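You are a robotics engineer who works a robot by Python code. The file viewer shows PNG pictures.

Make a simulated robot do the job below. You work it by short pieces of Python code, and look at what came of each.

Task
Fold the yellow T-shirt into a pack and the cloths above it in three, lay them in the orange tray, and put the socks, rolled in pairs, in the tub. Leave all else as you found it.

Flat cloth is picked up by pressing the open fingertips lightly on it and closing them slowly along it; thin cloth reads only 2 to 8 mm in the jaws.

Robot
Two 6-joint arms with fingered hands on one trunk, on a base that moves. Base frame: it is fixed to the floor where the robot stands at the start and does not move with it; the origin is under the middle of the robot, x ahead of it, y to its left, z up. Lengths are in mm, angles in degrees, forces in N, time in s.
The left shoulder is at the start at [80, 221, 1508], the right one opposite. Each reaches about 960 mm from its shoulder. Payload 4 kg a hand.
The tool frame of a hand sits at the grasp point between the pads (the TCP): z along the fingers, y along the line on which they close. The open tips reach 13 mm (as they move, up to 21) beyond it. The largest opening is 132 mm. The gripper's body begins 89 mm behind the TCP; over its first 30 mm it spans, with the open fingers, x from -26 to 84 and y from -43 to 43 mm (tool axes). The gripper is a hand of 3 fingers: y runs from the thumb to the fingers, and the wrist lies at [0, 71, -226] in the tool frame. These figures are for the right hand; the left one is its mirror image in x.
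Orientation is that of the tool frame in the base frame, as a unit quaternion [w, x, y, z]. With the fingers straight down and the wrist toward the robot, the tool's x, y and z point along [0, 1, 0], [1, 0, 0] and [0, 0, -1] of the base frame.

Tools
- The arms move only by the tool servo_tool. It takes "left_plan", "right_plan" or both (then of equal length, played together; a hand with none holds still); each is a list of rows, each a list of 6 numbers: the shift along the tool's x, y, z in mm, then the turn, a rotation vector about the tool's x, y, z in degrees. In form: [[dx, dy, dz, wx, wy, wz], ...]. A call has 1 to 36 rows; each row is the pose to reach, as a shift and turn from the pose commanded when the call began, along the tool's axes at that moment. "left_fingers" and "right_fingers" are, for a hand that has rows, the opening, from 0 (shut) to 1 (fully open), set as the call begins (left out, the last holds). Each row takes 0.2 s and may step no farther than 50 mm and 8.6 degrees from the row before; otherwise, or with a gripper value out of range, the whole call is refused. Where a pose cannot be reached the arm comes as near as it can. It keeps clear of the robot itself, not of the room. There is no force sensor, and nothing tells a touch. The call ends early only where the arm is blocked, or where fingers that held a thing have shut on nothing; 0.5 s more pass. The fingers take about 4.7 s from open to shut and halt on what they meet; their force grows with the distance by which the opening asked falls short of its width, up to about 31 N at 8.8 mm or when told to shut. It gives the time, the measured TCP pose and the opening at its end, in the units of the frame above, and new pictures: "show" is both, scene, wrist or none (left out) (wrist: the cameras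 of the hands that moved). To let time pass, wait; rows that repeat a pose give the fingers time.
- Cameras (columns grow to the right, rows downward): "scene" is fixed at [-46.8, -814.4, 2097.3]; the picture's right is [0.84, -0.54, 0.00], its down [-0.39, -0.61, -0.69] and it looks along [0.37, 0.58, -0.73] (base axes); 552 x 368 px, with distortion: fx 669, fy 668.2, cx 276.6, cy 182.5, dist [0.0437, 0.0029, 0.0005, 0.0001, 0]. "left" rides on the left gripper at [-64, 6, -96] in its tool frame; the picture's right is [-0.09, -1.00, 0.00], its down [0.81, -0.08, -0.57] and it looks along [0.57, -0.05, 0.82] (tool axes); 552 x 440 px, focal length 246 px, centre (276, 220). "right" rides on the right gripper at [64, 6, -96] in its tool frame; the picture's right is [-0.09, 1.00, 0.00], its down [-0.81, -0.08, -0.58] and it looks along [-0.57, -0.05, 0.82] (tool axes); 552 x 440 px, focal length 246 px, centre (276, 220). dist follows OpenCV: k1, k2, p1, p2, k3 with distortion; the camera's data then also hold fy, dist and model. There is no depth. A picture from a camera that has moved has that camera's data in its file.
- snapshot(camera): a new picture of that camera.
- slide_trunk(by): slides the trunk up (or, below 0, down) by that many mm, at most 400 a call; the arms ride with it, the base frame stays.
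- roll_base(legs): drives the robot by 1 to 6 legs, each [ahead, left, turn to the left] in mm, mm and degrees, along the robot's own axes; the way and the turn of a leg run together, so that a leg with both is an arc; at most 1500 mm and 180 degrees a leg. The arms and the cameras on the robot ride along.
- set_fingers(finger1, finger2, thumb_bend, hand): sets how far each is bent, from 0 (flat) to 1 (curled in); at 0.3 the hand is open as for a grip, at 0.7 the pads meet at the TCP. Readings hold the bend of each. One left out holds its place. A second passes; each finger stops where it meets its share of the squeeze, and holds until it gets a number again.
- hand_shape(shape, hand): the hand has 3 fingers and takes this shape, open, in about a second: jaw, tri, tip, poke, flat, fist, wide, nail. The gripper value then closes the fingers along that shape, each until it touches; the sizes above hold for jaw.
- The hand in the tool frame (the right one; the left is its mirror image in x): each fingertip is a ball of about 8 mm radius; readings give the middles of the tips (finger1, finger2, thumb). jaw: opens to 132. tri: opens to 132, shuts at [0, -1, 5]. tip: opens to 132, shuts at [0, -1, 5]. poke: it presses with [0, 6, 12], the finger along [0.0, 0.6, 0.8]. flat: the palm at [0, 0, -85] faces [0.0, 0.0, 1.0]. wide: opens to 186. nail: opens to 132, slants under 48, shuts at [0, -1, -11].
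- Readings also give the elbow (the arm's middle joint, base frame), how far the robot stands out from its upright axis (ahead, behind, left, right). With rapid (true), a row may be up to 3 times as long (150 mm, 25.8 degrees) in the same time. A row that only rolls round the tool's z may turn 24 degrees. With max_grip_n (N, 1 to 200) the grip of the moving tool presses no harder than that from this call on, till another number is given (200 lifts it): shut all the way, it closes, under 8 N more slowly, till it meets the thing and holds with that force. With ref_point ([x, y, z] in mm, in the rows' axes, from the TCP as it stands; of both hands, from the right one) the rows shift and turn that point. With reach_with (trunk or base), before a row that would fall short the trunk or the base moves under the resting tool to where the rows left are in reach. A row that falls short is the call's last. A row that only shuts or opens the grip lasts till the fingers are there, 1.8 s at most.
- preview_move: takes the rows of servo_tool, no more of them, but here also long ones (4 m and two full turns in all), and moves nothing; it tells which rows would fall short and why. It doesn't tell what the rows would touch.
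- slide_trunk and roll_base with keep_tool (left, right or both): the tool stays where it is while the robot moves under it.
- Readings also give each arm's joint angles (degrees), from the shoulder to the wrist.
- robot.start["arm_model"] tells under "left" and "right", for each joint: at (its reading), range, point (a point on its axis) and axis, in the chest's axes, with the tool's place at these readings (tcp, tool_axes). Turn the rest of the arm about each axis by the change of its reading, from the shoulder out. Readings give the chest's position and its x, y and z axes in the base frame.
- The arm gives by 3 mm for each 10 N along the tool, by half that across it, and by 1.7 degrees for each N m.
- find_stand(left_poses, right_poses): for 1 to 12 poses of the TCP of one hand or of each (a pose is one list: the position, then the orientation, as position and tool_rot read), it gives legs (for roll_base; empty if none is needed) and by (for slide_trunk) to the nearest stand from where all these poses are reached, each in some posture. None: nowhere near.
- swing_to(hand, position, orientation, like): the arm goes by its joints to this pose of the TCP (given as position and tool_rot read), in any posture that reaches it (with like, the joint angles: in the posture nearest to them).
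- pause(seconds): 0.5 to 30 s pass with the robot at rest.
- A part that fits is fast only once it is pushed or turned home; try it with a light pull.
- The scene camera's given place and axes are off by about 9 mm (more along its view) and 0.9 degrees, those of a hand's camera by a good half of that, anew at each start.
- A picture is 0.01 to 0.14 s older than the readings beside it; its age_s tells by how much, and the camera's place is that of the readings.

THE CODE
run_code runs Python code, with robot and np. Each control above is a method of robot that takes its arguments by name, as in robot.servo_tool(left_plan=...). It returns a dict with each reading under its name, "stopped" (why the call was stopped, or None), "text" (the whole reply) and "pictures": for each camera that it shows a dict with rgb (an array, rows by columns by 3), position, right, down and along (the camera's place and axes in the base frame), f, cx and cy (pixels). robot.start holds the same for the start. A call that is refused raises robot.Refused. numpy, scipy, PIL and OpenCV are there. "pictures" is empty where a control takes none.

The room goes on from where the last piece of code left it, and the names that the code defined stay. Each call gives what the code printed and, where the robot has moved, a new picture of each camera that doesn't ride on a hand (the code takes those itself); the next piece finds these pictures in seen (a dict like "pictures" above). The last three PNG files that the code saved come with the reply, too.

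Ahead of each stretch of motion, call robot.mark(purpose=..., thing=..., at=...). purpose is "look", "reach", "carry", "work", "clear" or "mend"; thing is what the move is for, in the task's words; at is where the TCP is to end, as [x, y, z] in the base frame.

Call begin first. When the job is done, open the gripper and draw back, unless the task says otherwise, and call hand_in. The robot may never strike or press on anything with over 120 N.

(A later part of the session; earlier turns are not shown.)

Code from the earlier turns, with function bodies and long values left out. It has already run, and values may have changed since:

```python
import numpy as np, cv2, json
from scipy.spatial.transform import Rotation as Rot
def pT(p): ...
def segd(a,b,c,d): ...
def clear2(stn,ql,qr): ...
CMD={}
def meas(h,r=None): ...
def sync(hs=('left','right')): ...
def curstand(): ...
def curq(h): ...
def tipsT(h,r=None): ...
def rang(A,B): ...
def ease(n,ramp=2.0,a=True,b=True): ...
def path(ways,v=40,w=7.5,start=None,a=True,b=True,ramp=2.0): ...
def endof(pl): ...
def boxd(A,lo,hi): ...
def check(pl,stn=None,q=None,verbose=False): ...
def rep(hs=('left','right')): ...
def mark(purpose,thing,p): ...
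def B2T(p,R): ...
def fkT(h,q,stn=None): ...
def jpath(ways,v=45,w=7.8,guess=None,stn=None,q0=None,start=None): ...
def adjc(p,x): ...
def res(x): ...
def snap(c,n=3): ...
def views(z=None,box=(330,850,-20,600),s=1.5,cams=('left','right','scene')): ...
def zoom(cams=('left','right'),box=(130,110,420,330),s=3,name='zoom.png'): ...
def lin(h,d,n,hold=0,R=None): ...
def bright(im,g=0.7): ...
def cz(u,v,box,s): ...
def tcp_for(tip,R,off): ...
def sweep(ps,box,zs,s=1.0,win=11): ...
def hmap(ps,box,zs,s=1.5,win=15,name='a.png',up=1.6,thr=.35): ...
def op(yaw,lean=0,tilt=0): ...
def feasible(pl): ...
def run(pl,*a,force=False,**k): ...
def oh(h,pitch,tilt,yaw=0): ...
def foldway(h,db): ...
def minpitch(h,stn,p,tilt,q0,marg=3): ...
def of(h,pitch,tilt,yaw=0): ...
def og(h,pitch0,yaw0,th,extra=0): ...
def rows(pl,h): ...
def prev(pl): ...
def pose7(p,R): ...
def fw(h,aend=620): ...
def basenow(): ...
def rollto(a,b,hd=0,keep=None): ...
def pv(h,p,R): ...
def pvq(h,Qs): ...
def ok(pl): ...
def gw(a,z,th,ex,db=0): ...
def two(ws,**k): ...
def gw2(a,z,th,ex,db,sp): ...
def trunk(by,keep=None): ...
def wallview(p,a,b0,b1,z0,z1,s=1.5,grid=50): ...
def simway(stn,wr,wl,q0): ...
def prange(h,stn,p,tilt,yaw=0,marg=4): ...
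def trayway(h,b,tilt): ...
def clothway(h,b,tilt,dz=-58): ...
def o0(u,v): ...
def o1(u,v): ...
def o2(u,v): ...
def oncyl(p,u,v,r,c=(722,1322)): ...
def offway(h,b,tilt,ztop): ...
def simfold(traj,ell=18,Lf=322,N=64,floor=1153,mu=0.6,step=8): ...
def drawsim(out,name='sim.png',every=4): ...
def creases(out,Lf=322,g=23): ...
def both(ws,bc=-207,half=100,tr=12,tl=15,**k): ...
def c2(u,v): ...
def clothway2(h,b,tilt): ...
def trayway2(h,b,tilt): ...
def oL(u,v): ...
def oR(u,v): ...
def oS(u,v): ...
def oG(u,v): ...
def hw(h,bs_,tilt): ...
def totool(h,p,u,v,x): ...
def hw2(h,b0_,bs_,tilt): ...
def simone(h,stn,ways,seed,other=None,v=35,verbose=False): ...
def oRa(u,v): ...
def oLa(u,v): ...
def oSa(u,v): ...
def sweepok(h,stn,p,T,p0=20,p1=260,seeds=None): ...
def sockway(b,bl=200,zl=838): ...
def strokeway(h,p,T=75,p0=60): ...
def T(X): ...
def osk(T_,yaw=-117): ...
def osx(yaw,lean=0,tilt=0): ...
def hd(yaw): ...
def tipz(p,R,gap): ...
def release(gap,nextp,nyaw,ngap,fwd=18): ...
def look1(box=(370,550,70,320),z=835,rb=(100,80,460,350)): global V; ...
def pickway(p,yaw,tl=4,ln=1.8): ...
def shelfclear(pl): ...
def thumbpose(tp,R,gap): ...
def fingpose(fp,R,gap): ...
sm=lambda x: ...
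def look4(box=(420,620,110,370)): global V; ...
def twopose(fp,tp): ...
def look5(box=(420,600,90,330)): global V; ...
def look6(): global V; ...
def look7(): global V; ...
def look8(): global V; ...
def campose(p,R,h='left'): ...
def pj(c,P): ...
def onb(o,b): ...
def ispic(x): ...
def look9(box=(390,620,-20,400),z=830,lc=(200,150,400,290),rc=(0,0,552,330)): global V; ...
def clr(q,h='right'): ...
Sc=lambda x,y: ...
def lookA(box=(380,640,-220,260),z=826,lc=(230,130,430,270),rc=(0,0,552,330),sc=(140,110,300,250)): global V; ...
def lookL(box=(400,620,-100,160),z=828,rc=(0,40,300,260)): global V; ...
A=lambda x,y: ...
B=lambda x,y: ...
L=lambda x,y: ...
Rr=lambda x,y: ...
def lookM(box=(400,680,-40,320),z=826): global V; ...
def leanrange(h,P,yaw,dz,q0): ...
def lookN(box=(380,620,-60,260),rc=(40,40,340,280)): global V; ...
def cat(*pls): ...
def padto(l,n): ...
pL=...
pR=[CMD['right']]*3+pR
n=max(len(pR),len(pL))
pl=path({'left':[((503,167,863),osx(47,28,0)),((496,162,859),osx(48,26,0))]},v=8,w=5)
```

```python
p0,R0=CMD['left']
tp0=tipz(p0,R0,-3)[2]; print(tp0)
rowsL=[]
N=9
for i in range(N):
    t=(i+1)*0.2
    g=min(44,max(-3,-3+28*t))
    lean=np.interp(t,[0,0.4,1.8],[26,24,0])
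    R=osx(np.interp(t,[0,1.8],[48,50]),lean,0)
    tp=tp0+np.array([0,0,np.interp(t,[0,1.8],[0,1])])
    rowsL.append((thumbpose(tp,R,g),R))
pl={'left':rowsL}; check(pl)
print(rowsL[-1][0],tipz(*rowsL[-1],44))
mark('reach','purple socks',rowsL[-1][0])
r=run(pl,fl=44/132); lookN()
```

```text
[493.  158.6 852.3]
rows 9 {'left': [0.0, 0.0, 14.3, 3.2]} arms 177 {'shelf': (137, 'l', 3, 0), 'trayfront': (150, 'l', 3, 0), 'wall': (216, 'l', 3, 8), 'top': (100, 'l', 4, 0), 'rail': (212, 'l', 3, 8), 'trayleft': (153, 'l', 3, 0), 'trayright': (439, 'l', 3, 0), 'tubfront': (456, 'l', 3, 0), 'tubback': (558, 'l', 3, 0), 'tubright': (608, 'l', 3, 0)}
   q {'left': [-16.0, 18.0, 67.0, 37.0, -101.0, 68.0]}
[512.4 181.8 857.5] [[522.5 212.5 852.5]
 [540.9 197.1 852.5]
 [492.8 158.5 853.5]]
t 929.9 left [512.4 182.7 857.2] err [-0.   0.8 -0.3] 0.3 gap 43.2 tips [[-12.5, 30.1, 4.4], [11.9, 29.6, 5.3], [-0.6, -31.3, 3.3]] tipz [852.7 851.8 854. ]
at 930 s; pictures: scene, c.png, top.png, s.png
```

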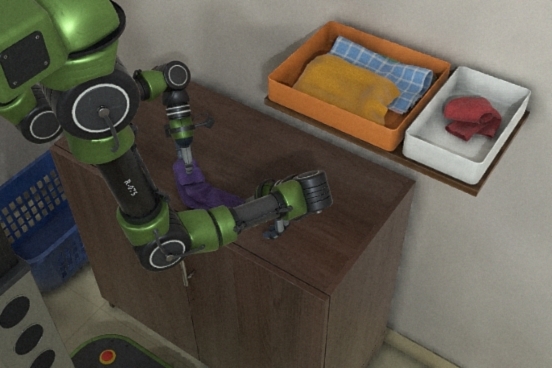

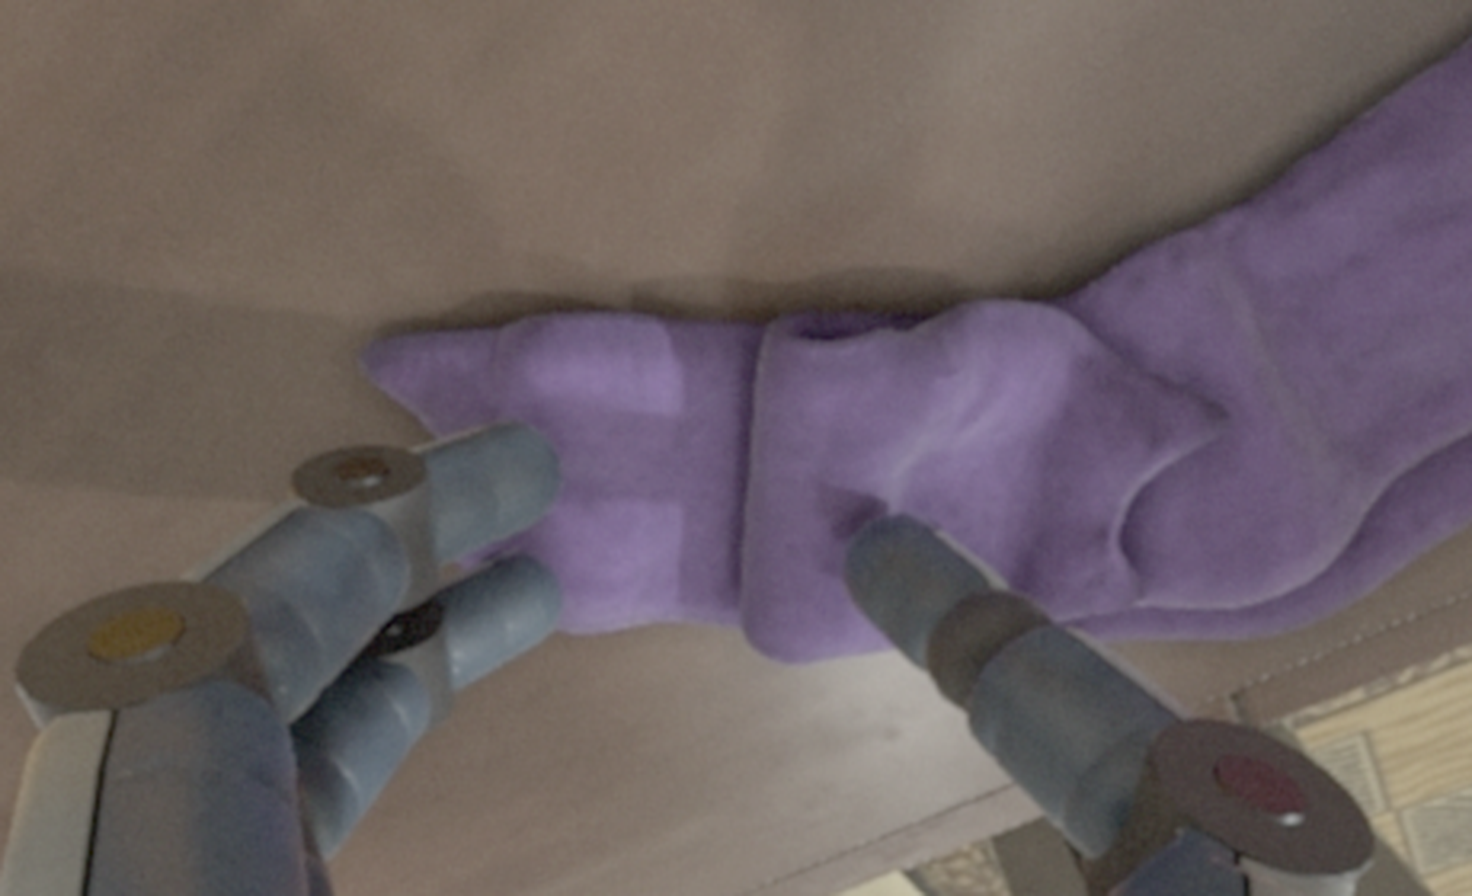

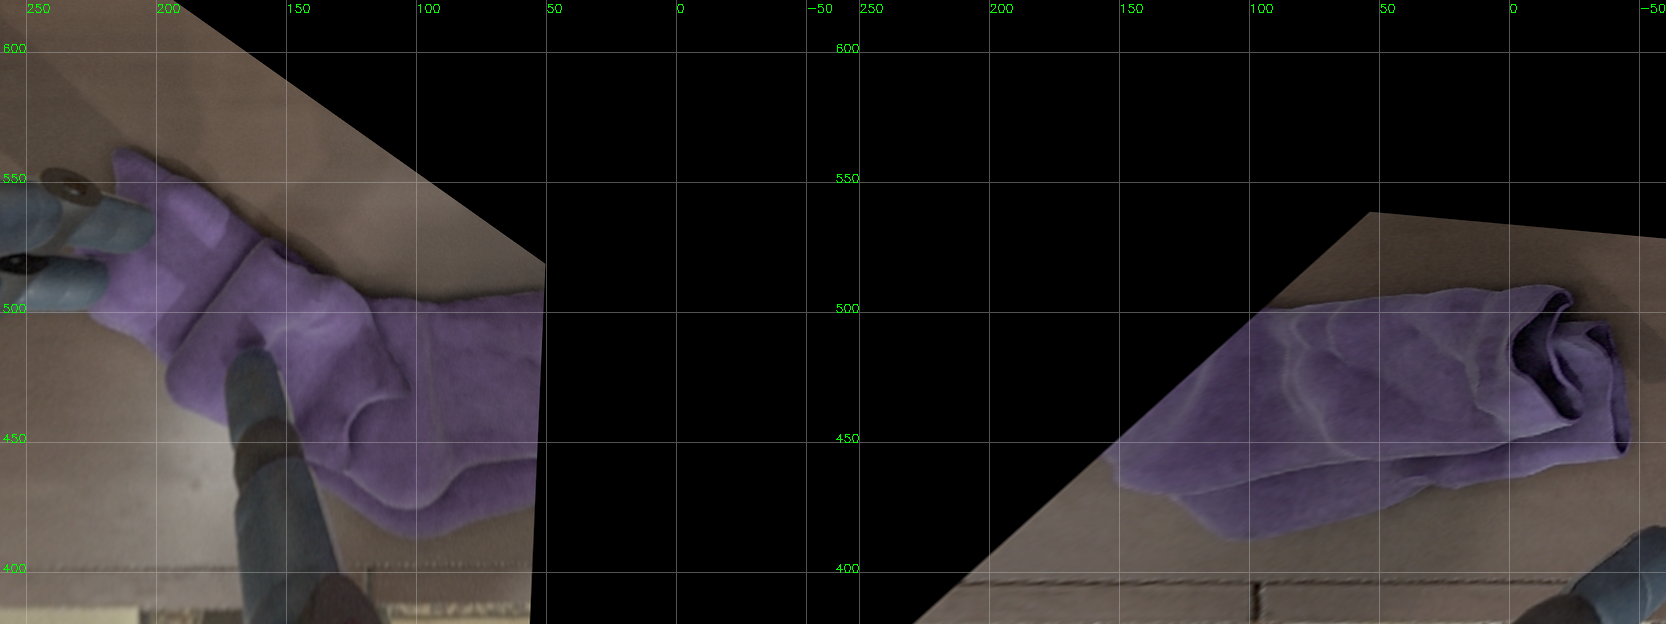

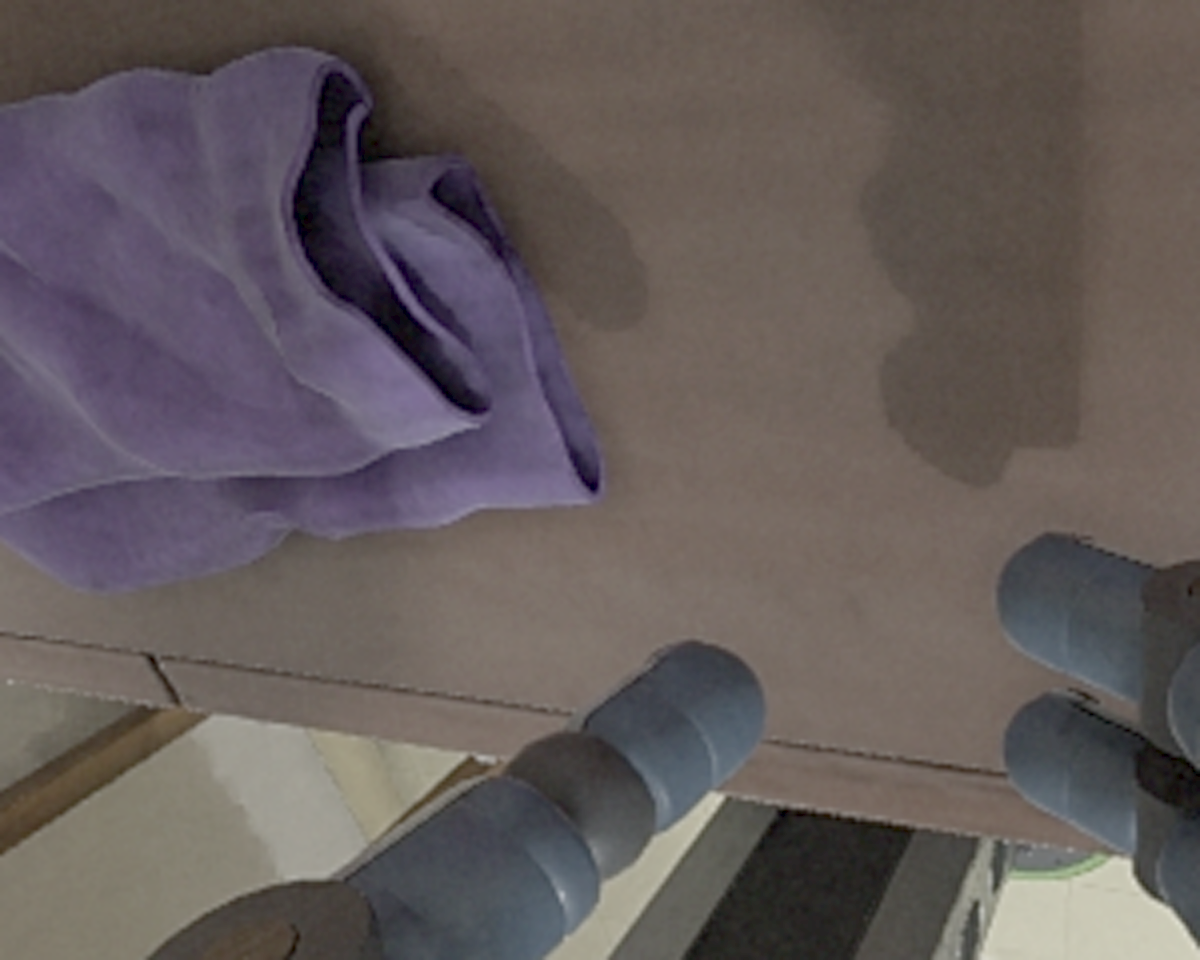

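```python
def U(yaw): return np.array([np.cos(np.radians(yaw)),np.sin(np.radians(yaw)),0.])
def SZ(c,yaw,s,z): 
    p=np.array([c[0],c[1],0.])+U(yaw)*s; p[2]=z; return p
c0=(504,174.5); yw=55
pg,Rg,gg=twopose(SZ(c0,yw,32,830.7),SZ(c0,yw,-32,851)); print(pg,gg)
pm,Rm,gm=twopose(SZ(c0,yw,37,848),SZ(c0,yw,-27,859)); print(pm,gm)
pl=path({'left':[(pm,Rm),(pg,Rg)]},v=8,w=4)
check(pl)
if ok(pl):
    mark('reach','purple socks',pg)
    r=run(pl,fl=gg/132); lookN()
```

```text
[504.8 175.7 845.2] 50.84231154793528
[507.4 179.3 858. ] 48.6384323802169
rows 6 {'left': [0.0, 0.0, 13.4, 5.3]} arms 236 {'shelf': (220, 'l', 3, 0), 'trayfront': (231, 'l', 3, 0), 'wall': (194, 'l', 3, 5), 'top': (90, 'l', 4, 5), 'rail': (212, 'l', 3, 0), 'trayleft': (231, 'l', 3, 0), 'trayright': (520, 'l', 6, 0), 'tubfront': (536, 'l', 6, 0), 'tubback': (587, 'l', 6, 0), 'tubright': (683, 'l', 6, 0)}
   q {'left': [-10.0, 23.0, 52.0, 51.0, -101.0, 63.0]}
t 931.6 left [505.4 177.4 845.9] err [0.6 1.7 0.7] 0.4 gap 50.2 tips [[-10.8, 33.5, 5.2], [12.3, 32.9, 4.7], [0.7, -35.7, 3.5]] tipz [831.2 831.8 852.9]
at 932 s; pictures: scene, c.png, top.png, s.png
```

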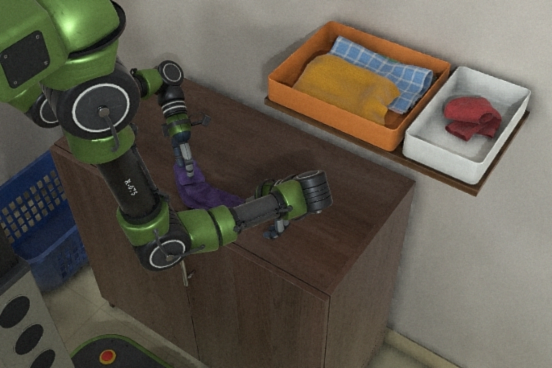

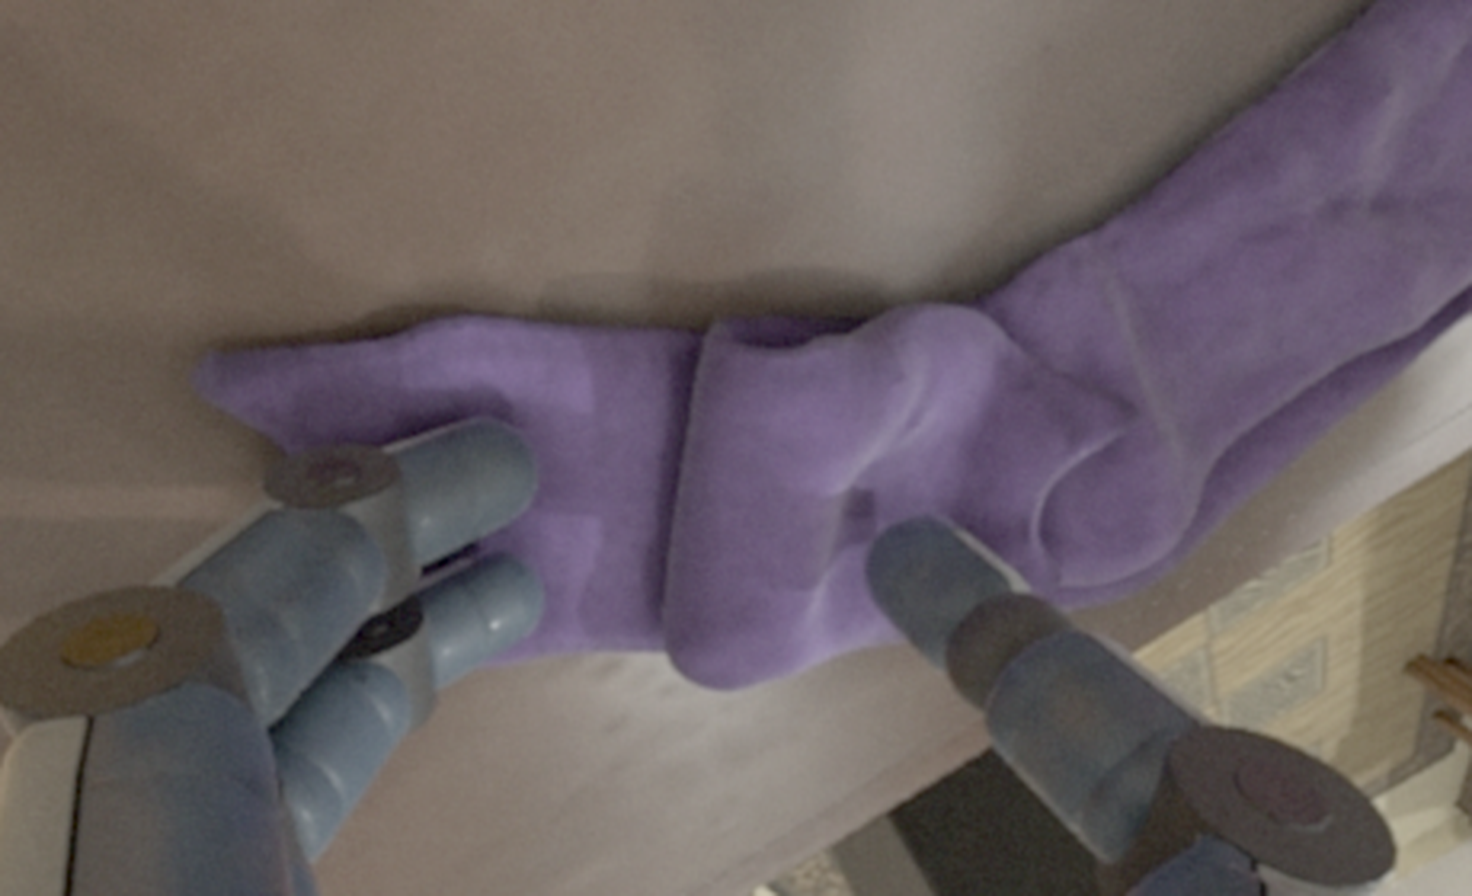

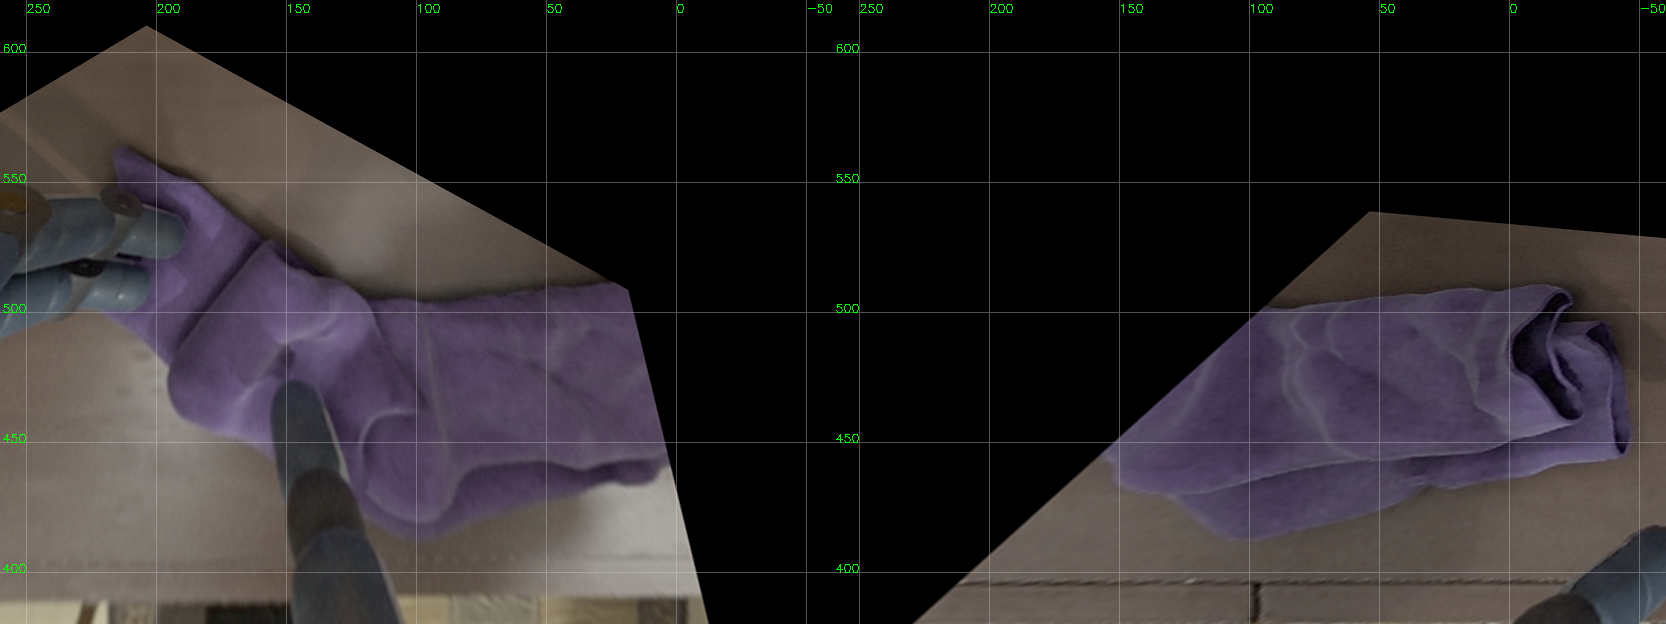

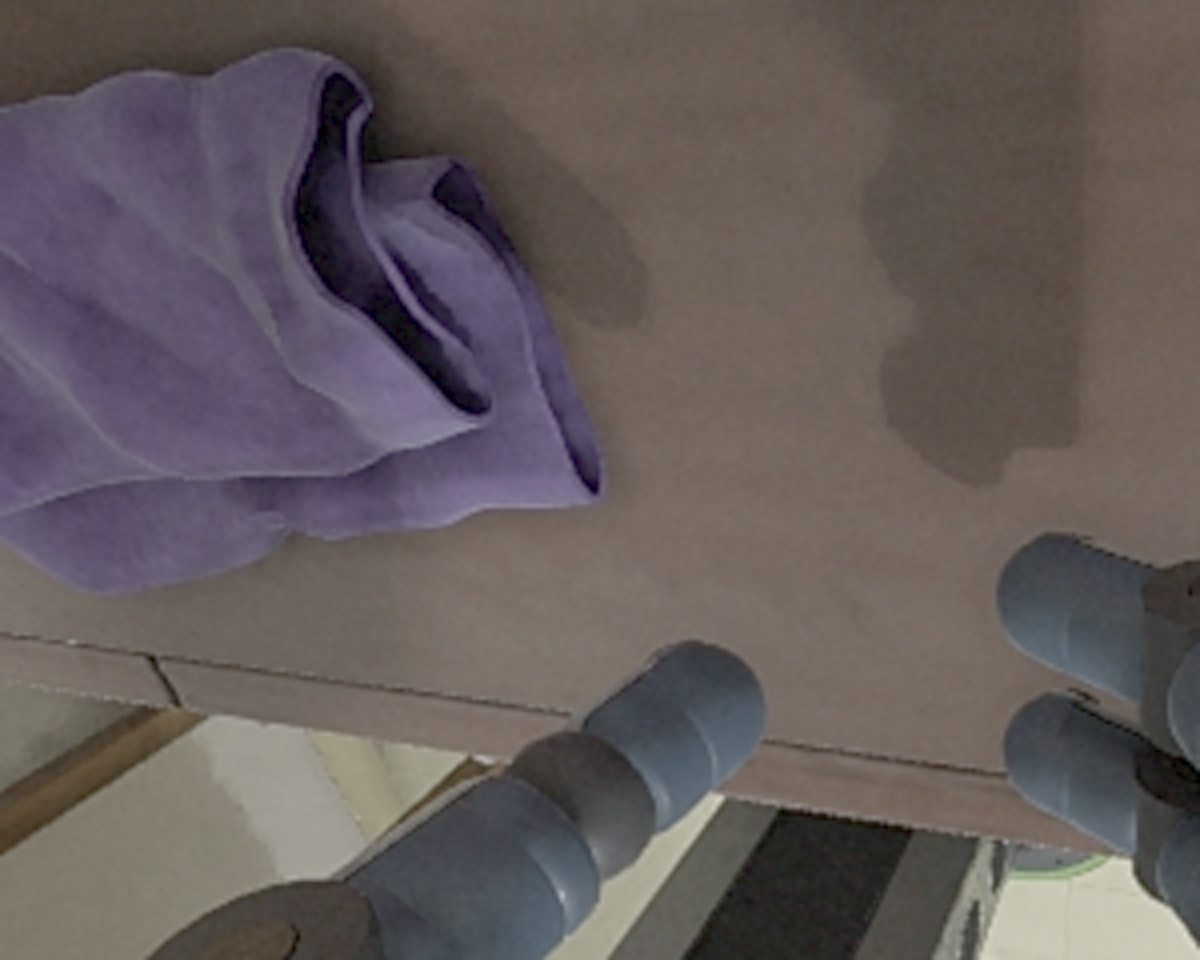

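```python
def bygap(ws,g0,g1,h='left',lag=0.0,extra=1,rate=28.):
    """ws: list of (p,R,gap) with monotonic gaps; rows follow the fingers' timing"""
    gs=np.array([w[2] for w in ws]); sg=np.sign(g1-g0)
    n=int(np.ceil((abs(g1-g0)/rate+lag)/0.2))+extra; out=[]
    sl=Slerp(np.arange(len(ws)),Rot.from_matrix(np.array([w[1] for w in ws])))
    for i in range(n):
        g=g0+sg*min(abs(g1-g0),max(0,rate*((i+1)*0.2-lag)))
        u=np.interp(sg*g,sg*gs,np.arange(len(ws)))
        p=np.array([np.interp(u,np.arange(len(ws)),[w[0][k] for w in ws]) for k in range(3)])
        out.append((p,sl(u).as_matrix()))
    return {h:out}
from scipy.spatial.transform import Slerp
ws=[(CMD['left'][0],CMD['left'][1],gg),
    twopose(SZ(c0,yw,17,830.5),SZ(c0,yw,-30,845)),
    twopose(SZ(c0,yw,7,830.5),SZ(c0,yw,-25,842.5)),
    twopose(SZ(c0,yw,0,832.5),SZ(c0,yw,-19,842))]
for w in ws: print(w[0],round(w[2],1),np.degrees(np.arcsin(w[1][2,1])).round(1))
pl=bygap(ws,gg,0); check(pl)
if ok(pl):
    mark('reach','purple socks',ws[-1][0])
    r=run(pl,fl=0,max_grip_n=20); lookN()
```

```text
[504.8 175.7 845.2] 50.8 -16.9
[501.1 170.3 842.1] 32.9 -16.2
[499.8 168.5 840.8] 17.9 -19.1
[499.7 168.4 841.3] 4.9 -24.2
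rows 11 {'left': [0.0, 0.0, 12.8, 3.5]} arms 228 {'shelf': (253, 'l', 4, 2), 'trayfront': (275, 'l', 4, 2), 'wall': (183, 'l', 3, 10), 'top': (81, 'l', 4, 8), 'rail': (232, 'l', 3, 0), 'trayleft': (275, 'l', 4, 2), 'trayright': (541, 'l', 6, 2), 'tubfront': (557, 'l', 6, 2), 'tubback': (603, 'l', 6, 2), 'tubright': (703, 'l', 6, 2)}
   q {'left': [-8.0, 27.0, 41.0, 55.0, -102.0, 58.0]}
t 934.4 left [500.6 169.3 842. ] err [0.9 0.9 0.7] 0.4 gap 0.0 tips [[-11.8, 6.8, 6.9], [12.0, 5.8, 7.0], [0.0, -8.5, 5.6]] tipz [832.9 833.2 840.4]
at 935 s; pictures: scene, c.png, top.png, s.png
```

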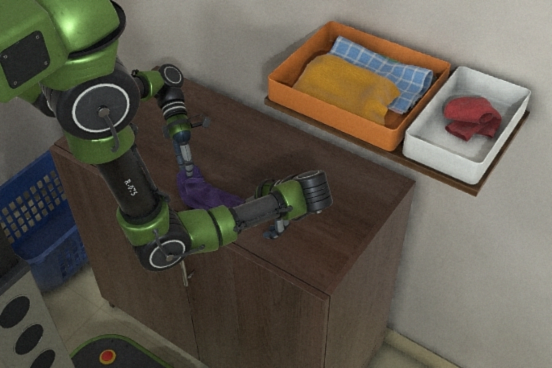

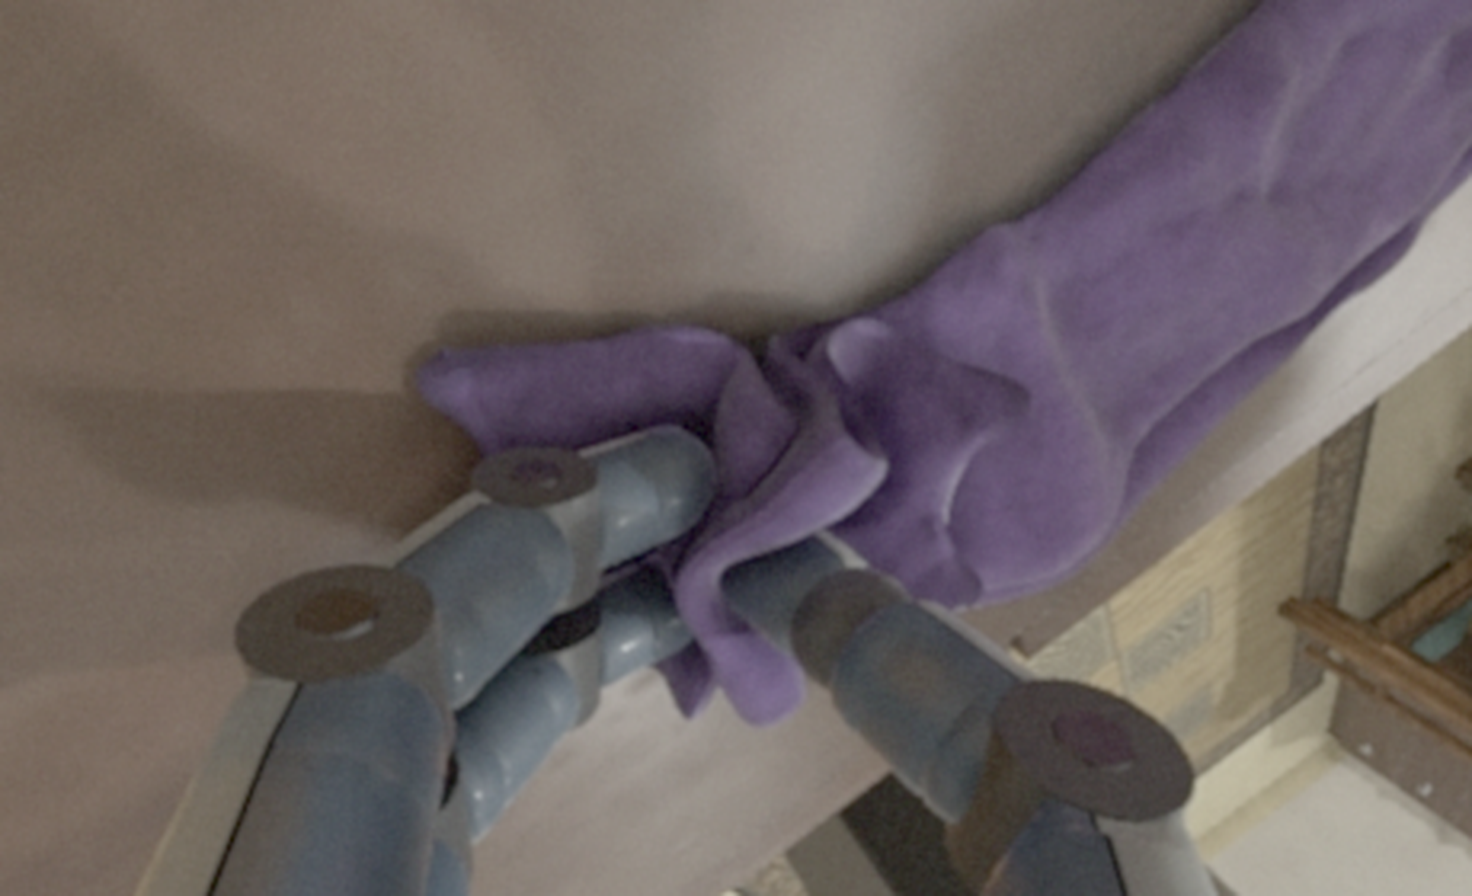

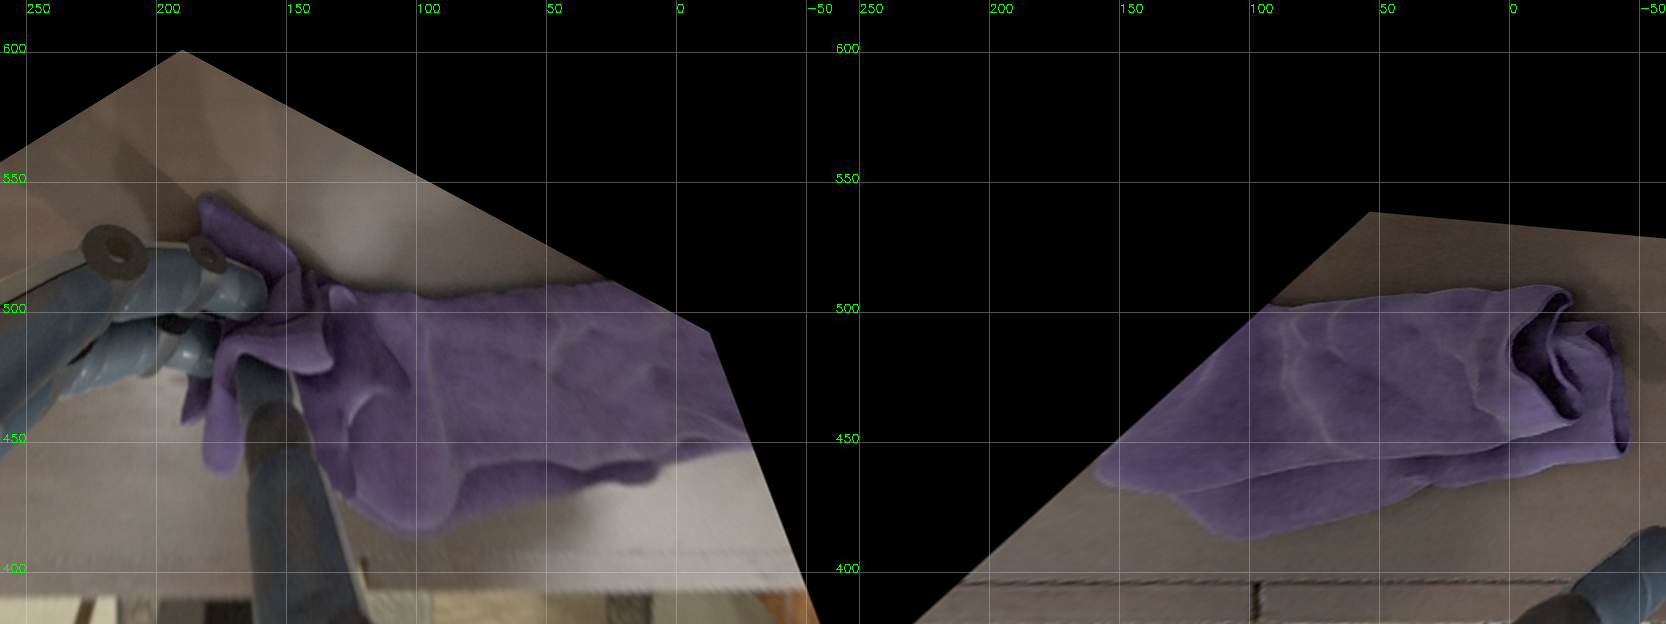

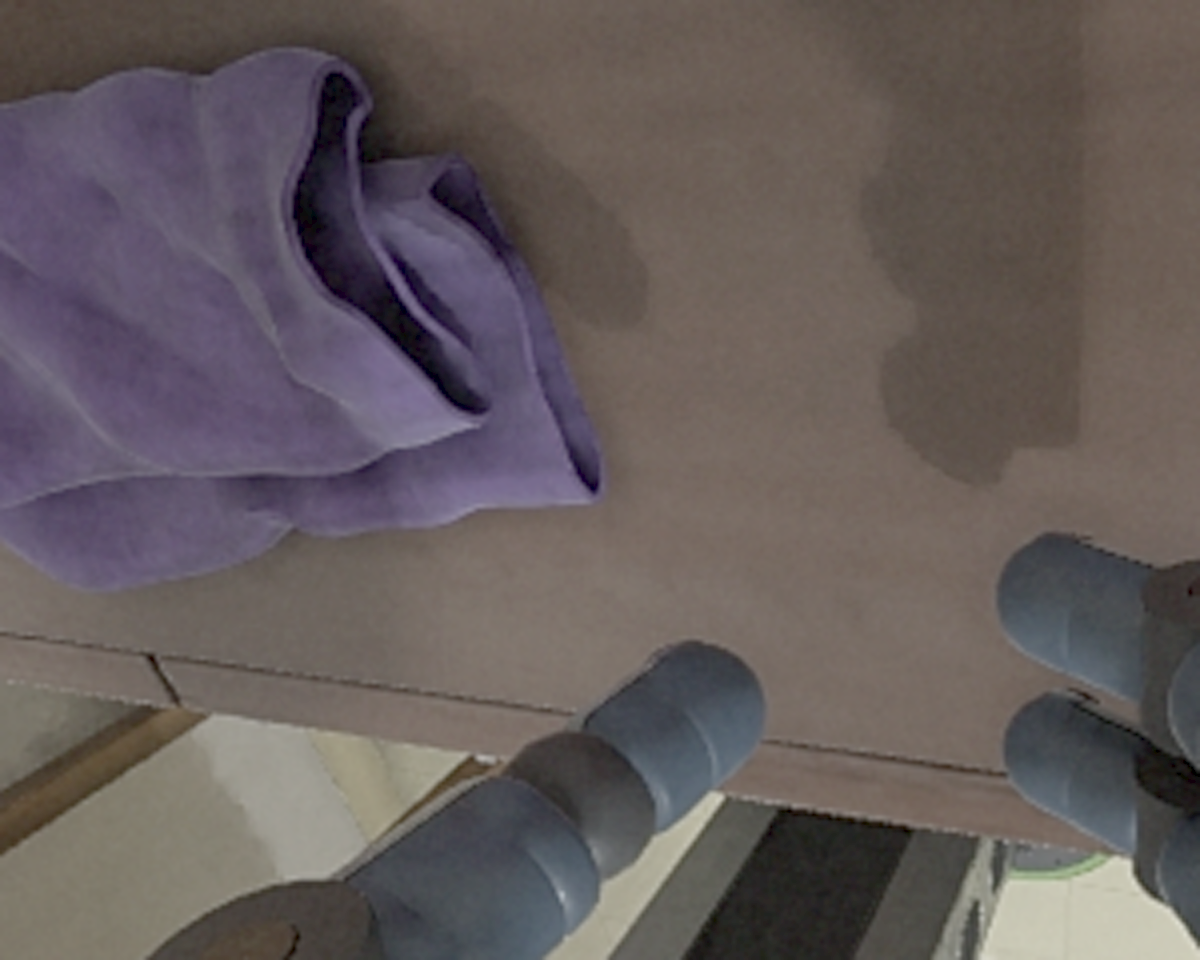

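```python
wy=[((499,167,860),osx(55,-18,0)),((491,155,882),osx(57,2,0)),((477,133,884),osx(62,26,0)),((467,116,868),osx(66,39,0)),((465,111,859),osx(67,42,0))]
pl=path({'left':wy},v=13,w=6); check(pl)
if ok(pl):
    mark('work','purple socks',wy[-1][0])
    r=run(pl); lookN()
```

```text
rows 14 {'left': [0.0, 0.0, 11.8, 8.6]} arms 83 {'shelf': (91, 'l', 3, 13), 'trayfront': (109, 'l', 3, 13), 'wall': (187, 'l', 3, 0), 'top': (79, 'l', 4, 13), 'rail': (208, 'l', 3, 3), 'trayleft': (113, 'l', 3, 13), 'trayright': (348, 'l', 3, 13), 'tubfront': (363, 'l', 3, 13), 'tubback': (509, 'l', 3, 13), 'tubright': (509, 'l', 3, 13)}
   q {'left': [-46.0, 18.0, 65.0, -2.0, -84.0, 113.0]}
t 938.6 left [465.  111.7 860.1] err [0.  0.7 1.1] 0.6 gap 0.0 tips [[-12.5, 8.4, 7.7], [12.2, 6.9, 7.4], [0.8, -8.1, 4.4]] tipz [860.  859.2 851.4]
at 939 s; pictures: scene, c.png, top.png, s.png
```

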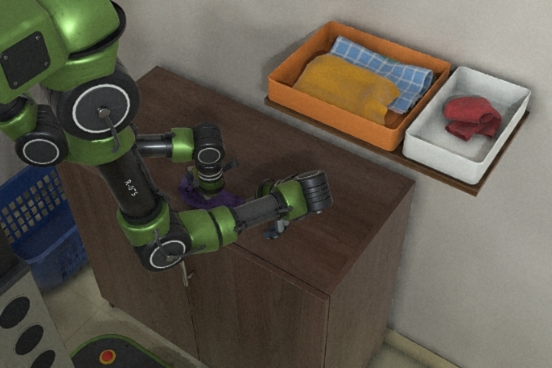

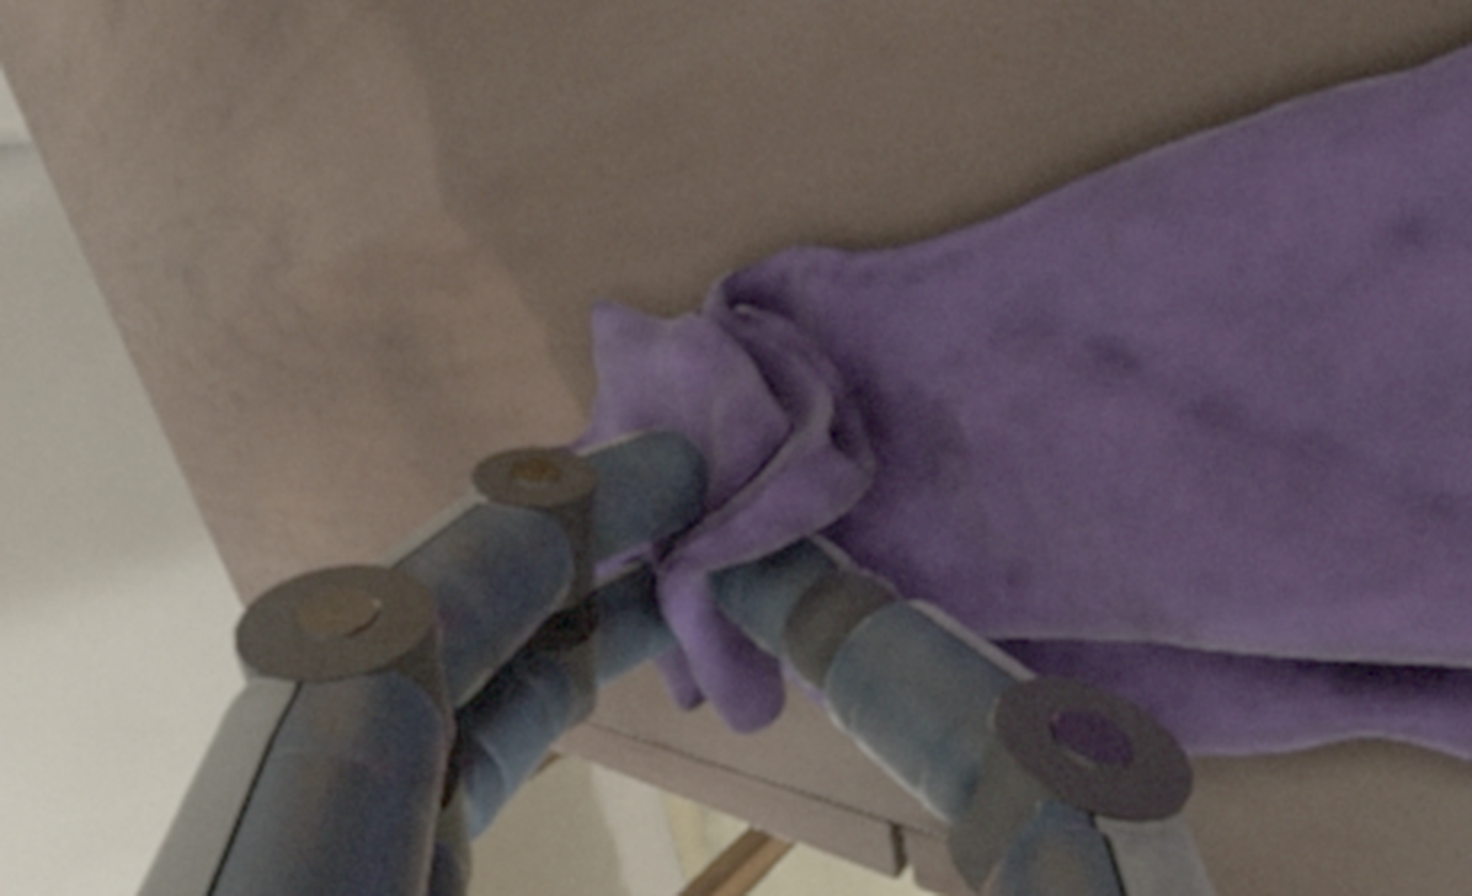

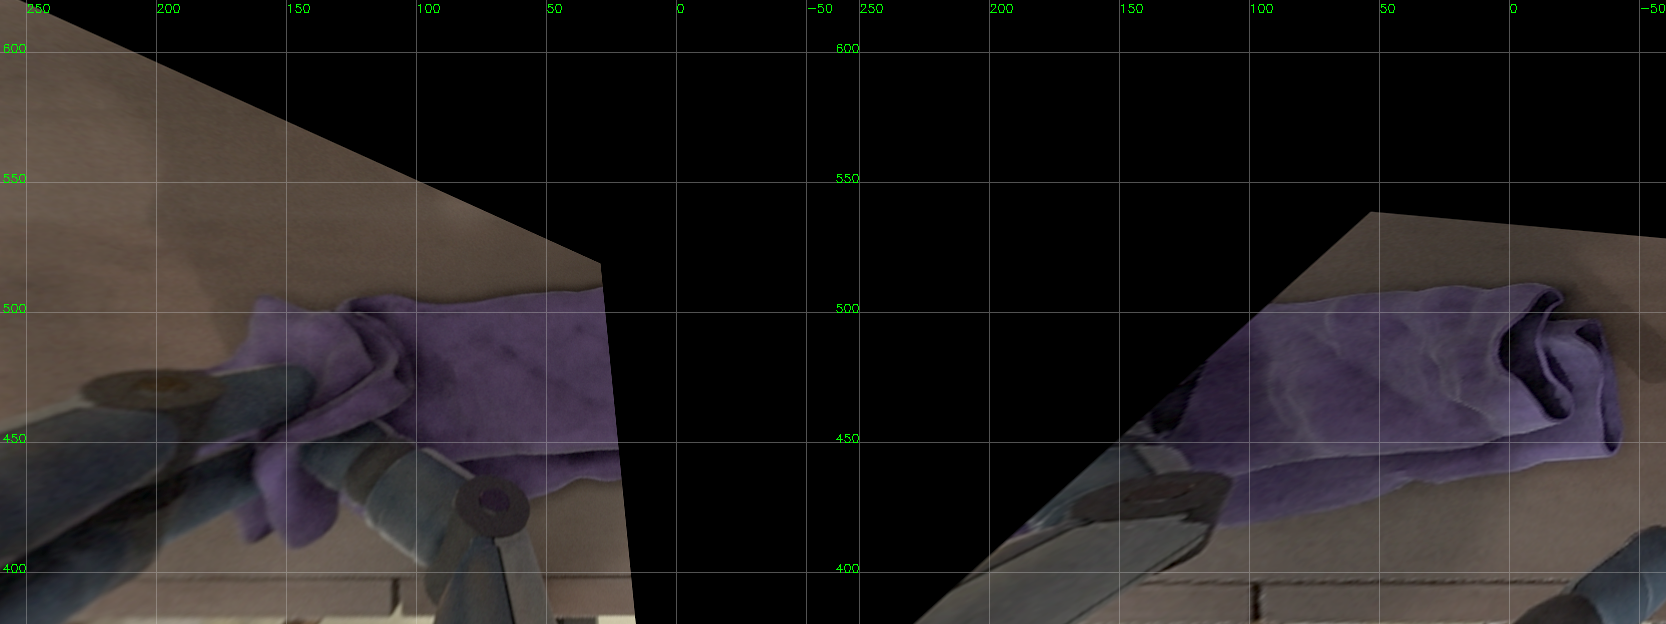

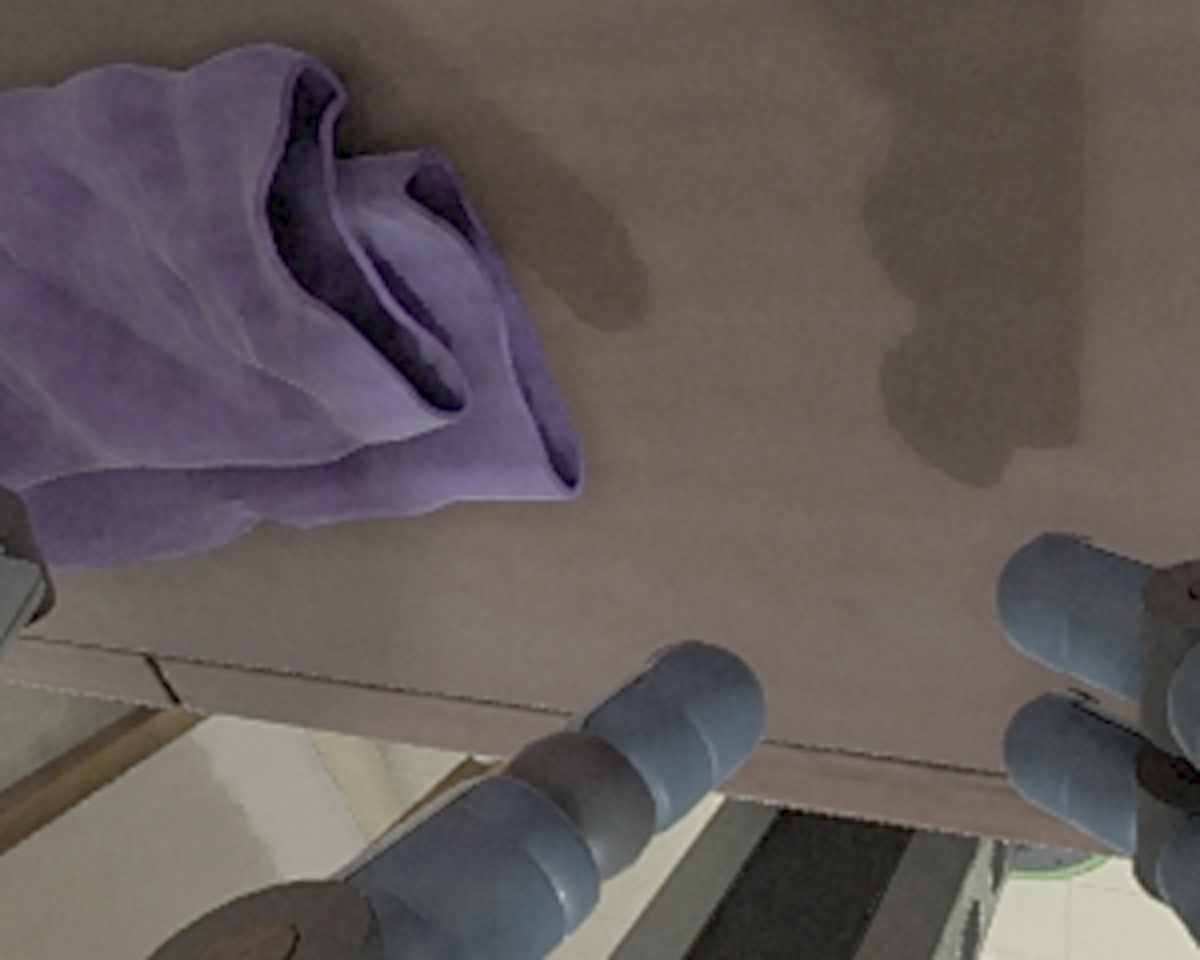

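```python
wy=[((465,103,860),osx(73,43,0)),((466,96,858),osx(79,43,0))]
pl=path({'left':wy},v=8,w=5); check(pl)
if ok(pl):
    mark('work','purple socks',wy[-1][0])
    r=run(pl); lookN()
```

```text
rows 4 {'left': [0.0, 0.0, 31.7, 4.5]} arms 60 {'shelf': (64, 'l', 3, 3), 'trayfront': (84, 'l', 3, 3), 'wall': (287, 'l', 6, 3), 'top': (77, 'l', 4, 3), 'rail': (290, 'l', 3, 3), 'trayleft': (88, 'l', 3, 3), 'trayright': (319, 'l', 3, 3), 'tubfront': (334, 'l', 3, 3), 'tubback': (478, 'l', 3, 3), 'tubright': (481, 'l', 3, 3)}
   q {'left': [-46.0, 24.0, 55.0, -2.0, -81.0, 126.0]}
t 940.1 left [465.9  96.7 859.1] err [-0.1  0.7  1.1] 0.3 gap 0.0 tips [[-12.5, 8.4, 7.7], [12.2, 6.9, 7.4], [0.8, -8.1, 4.4]] tipz [859.2 858.4 850.4]
at 941 s; pictures: scene, c.png, top.png, s.png
```

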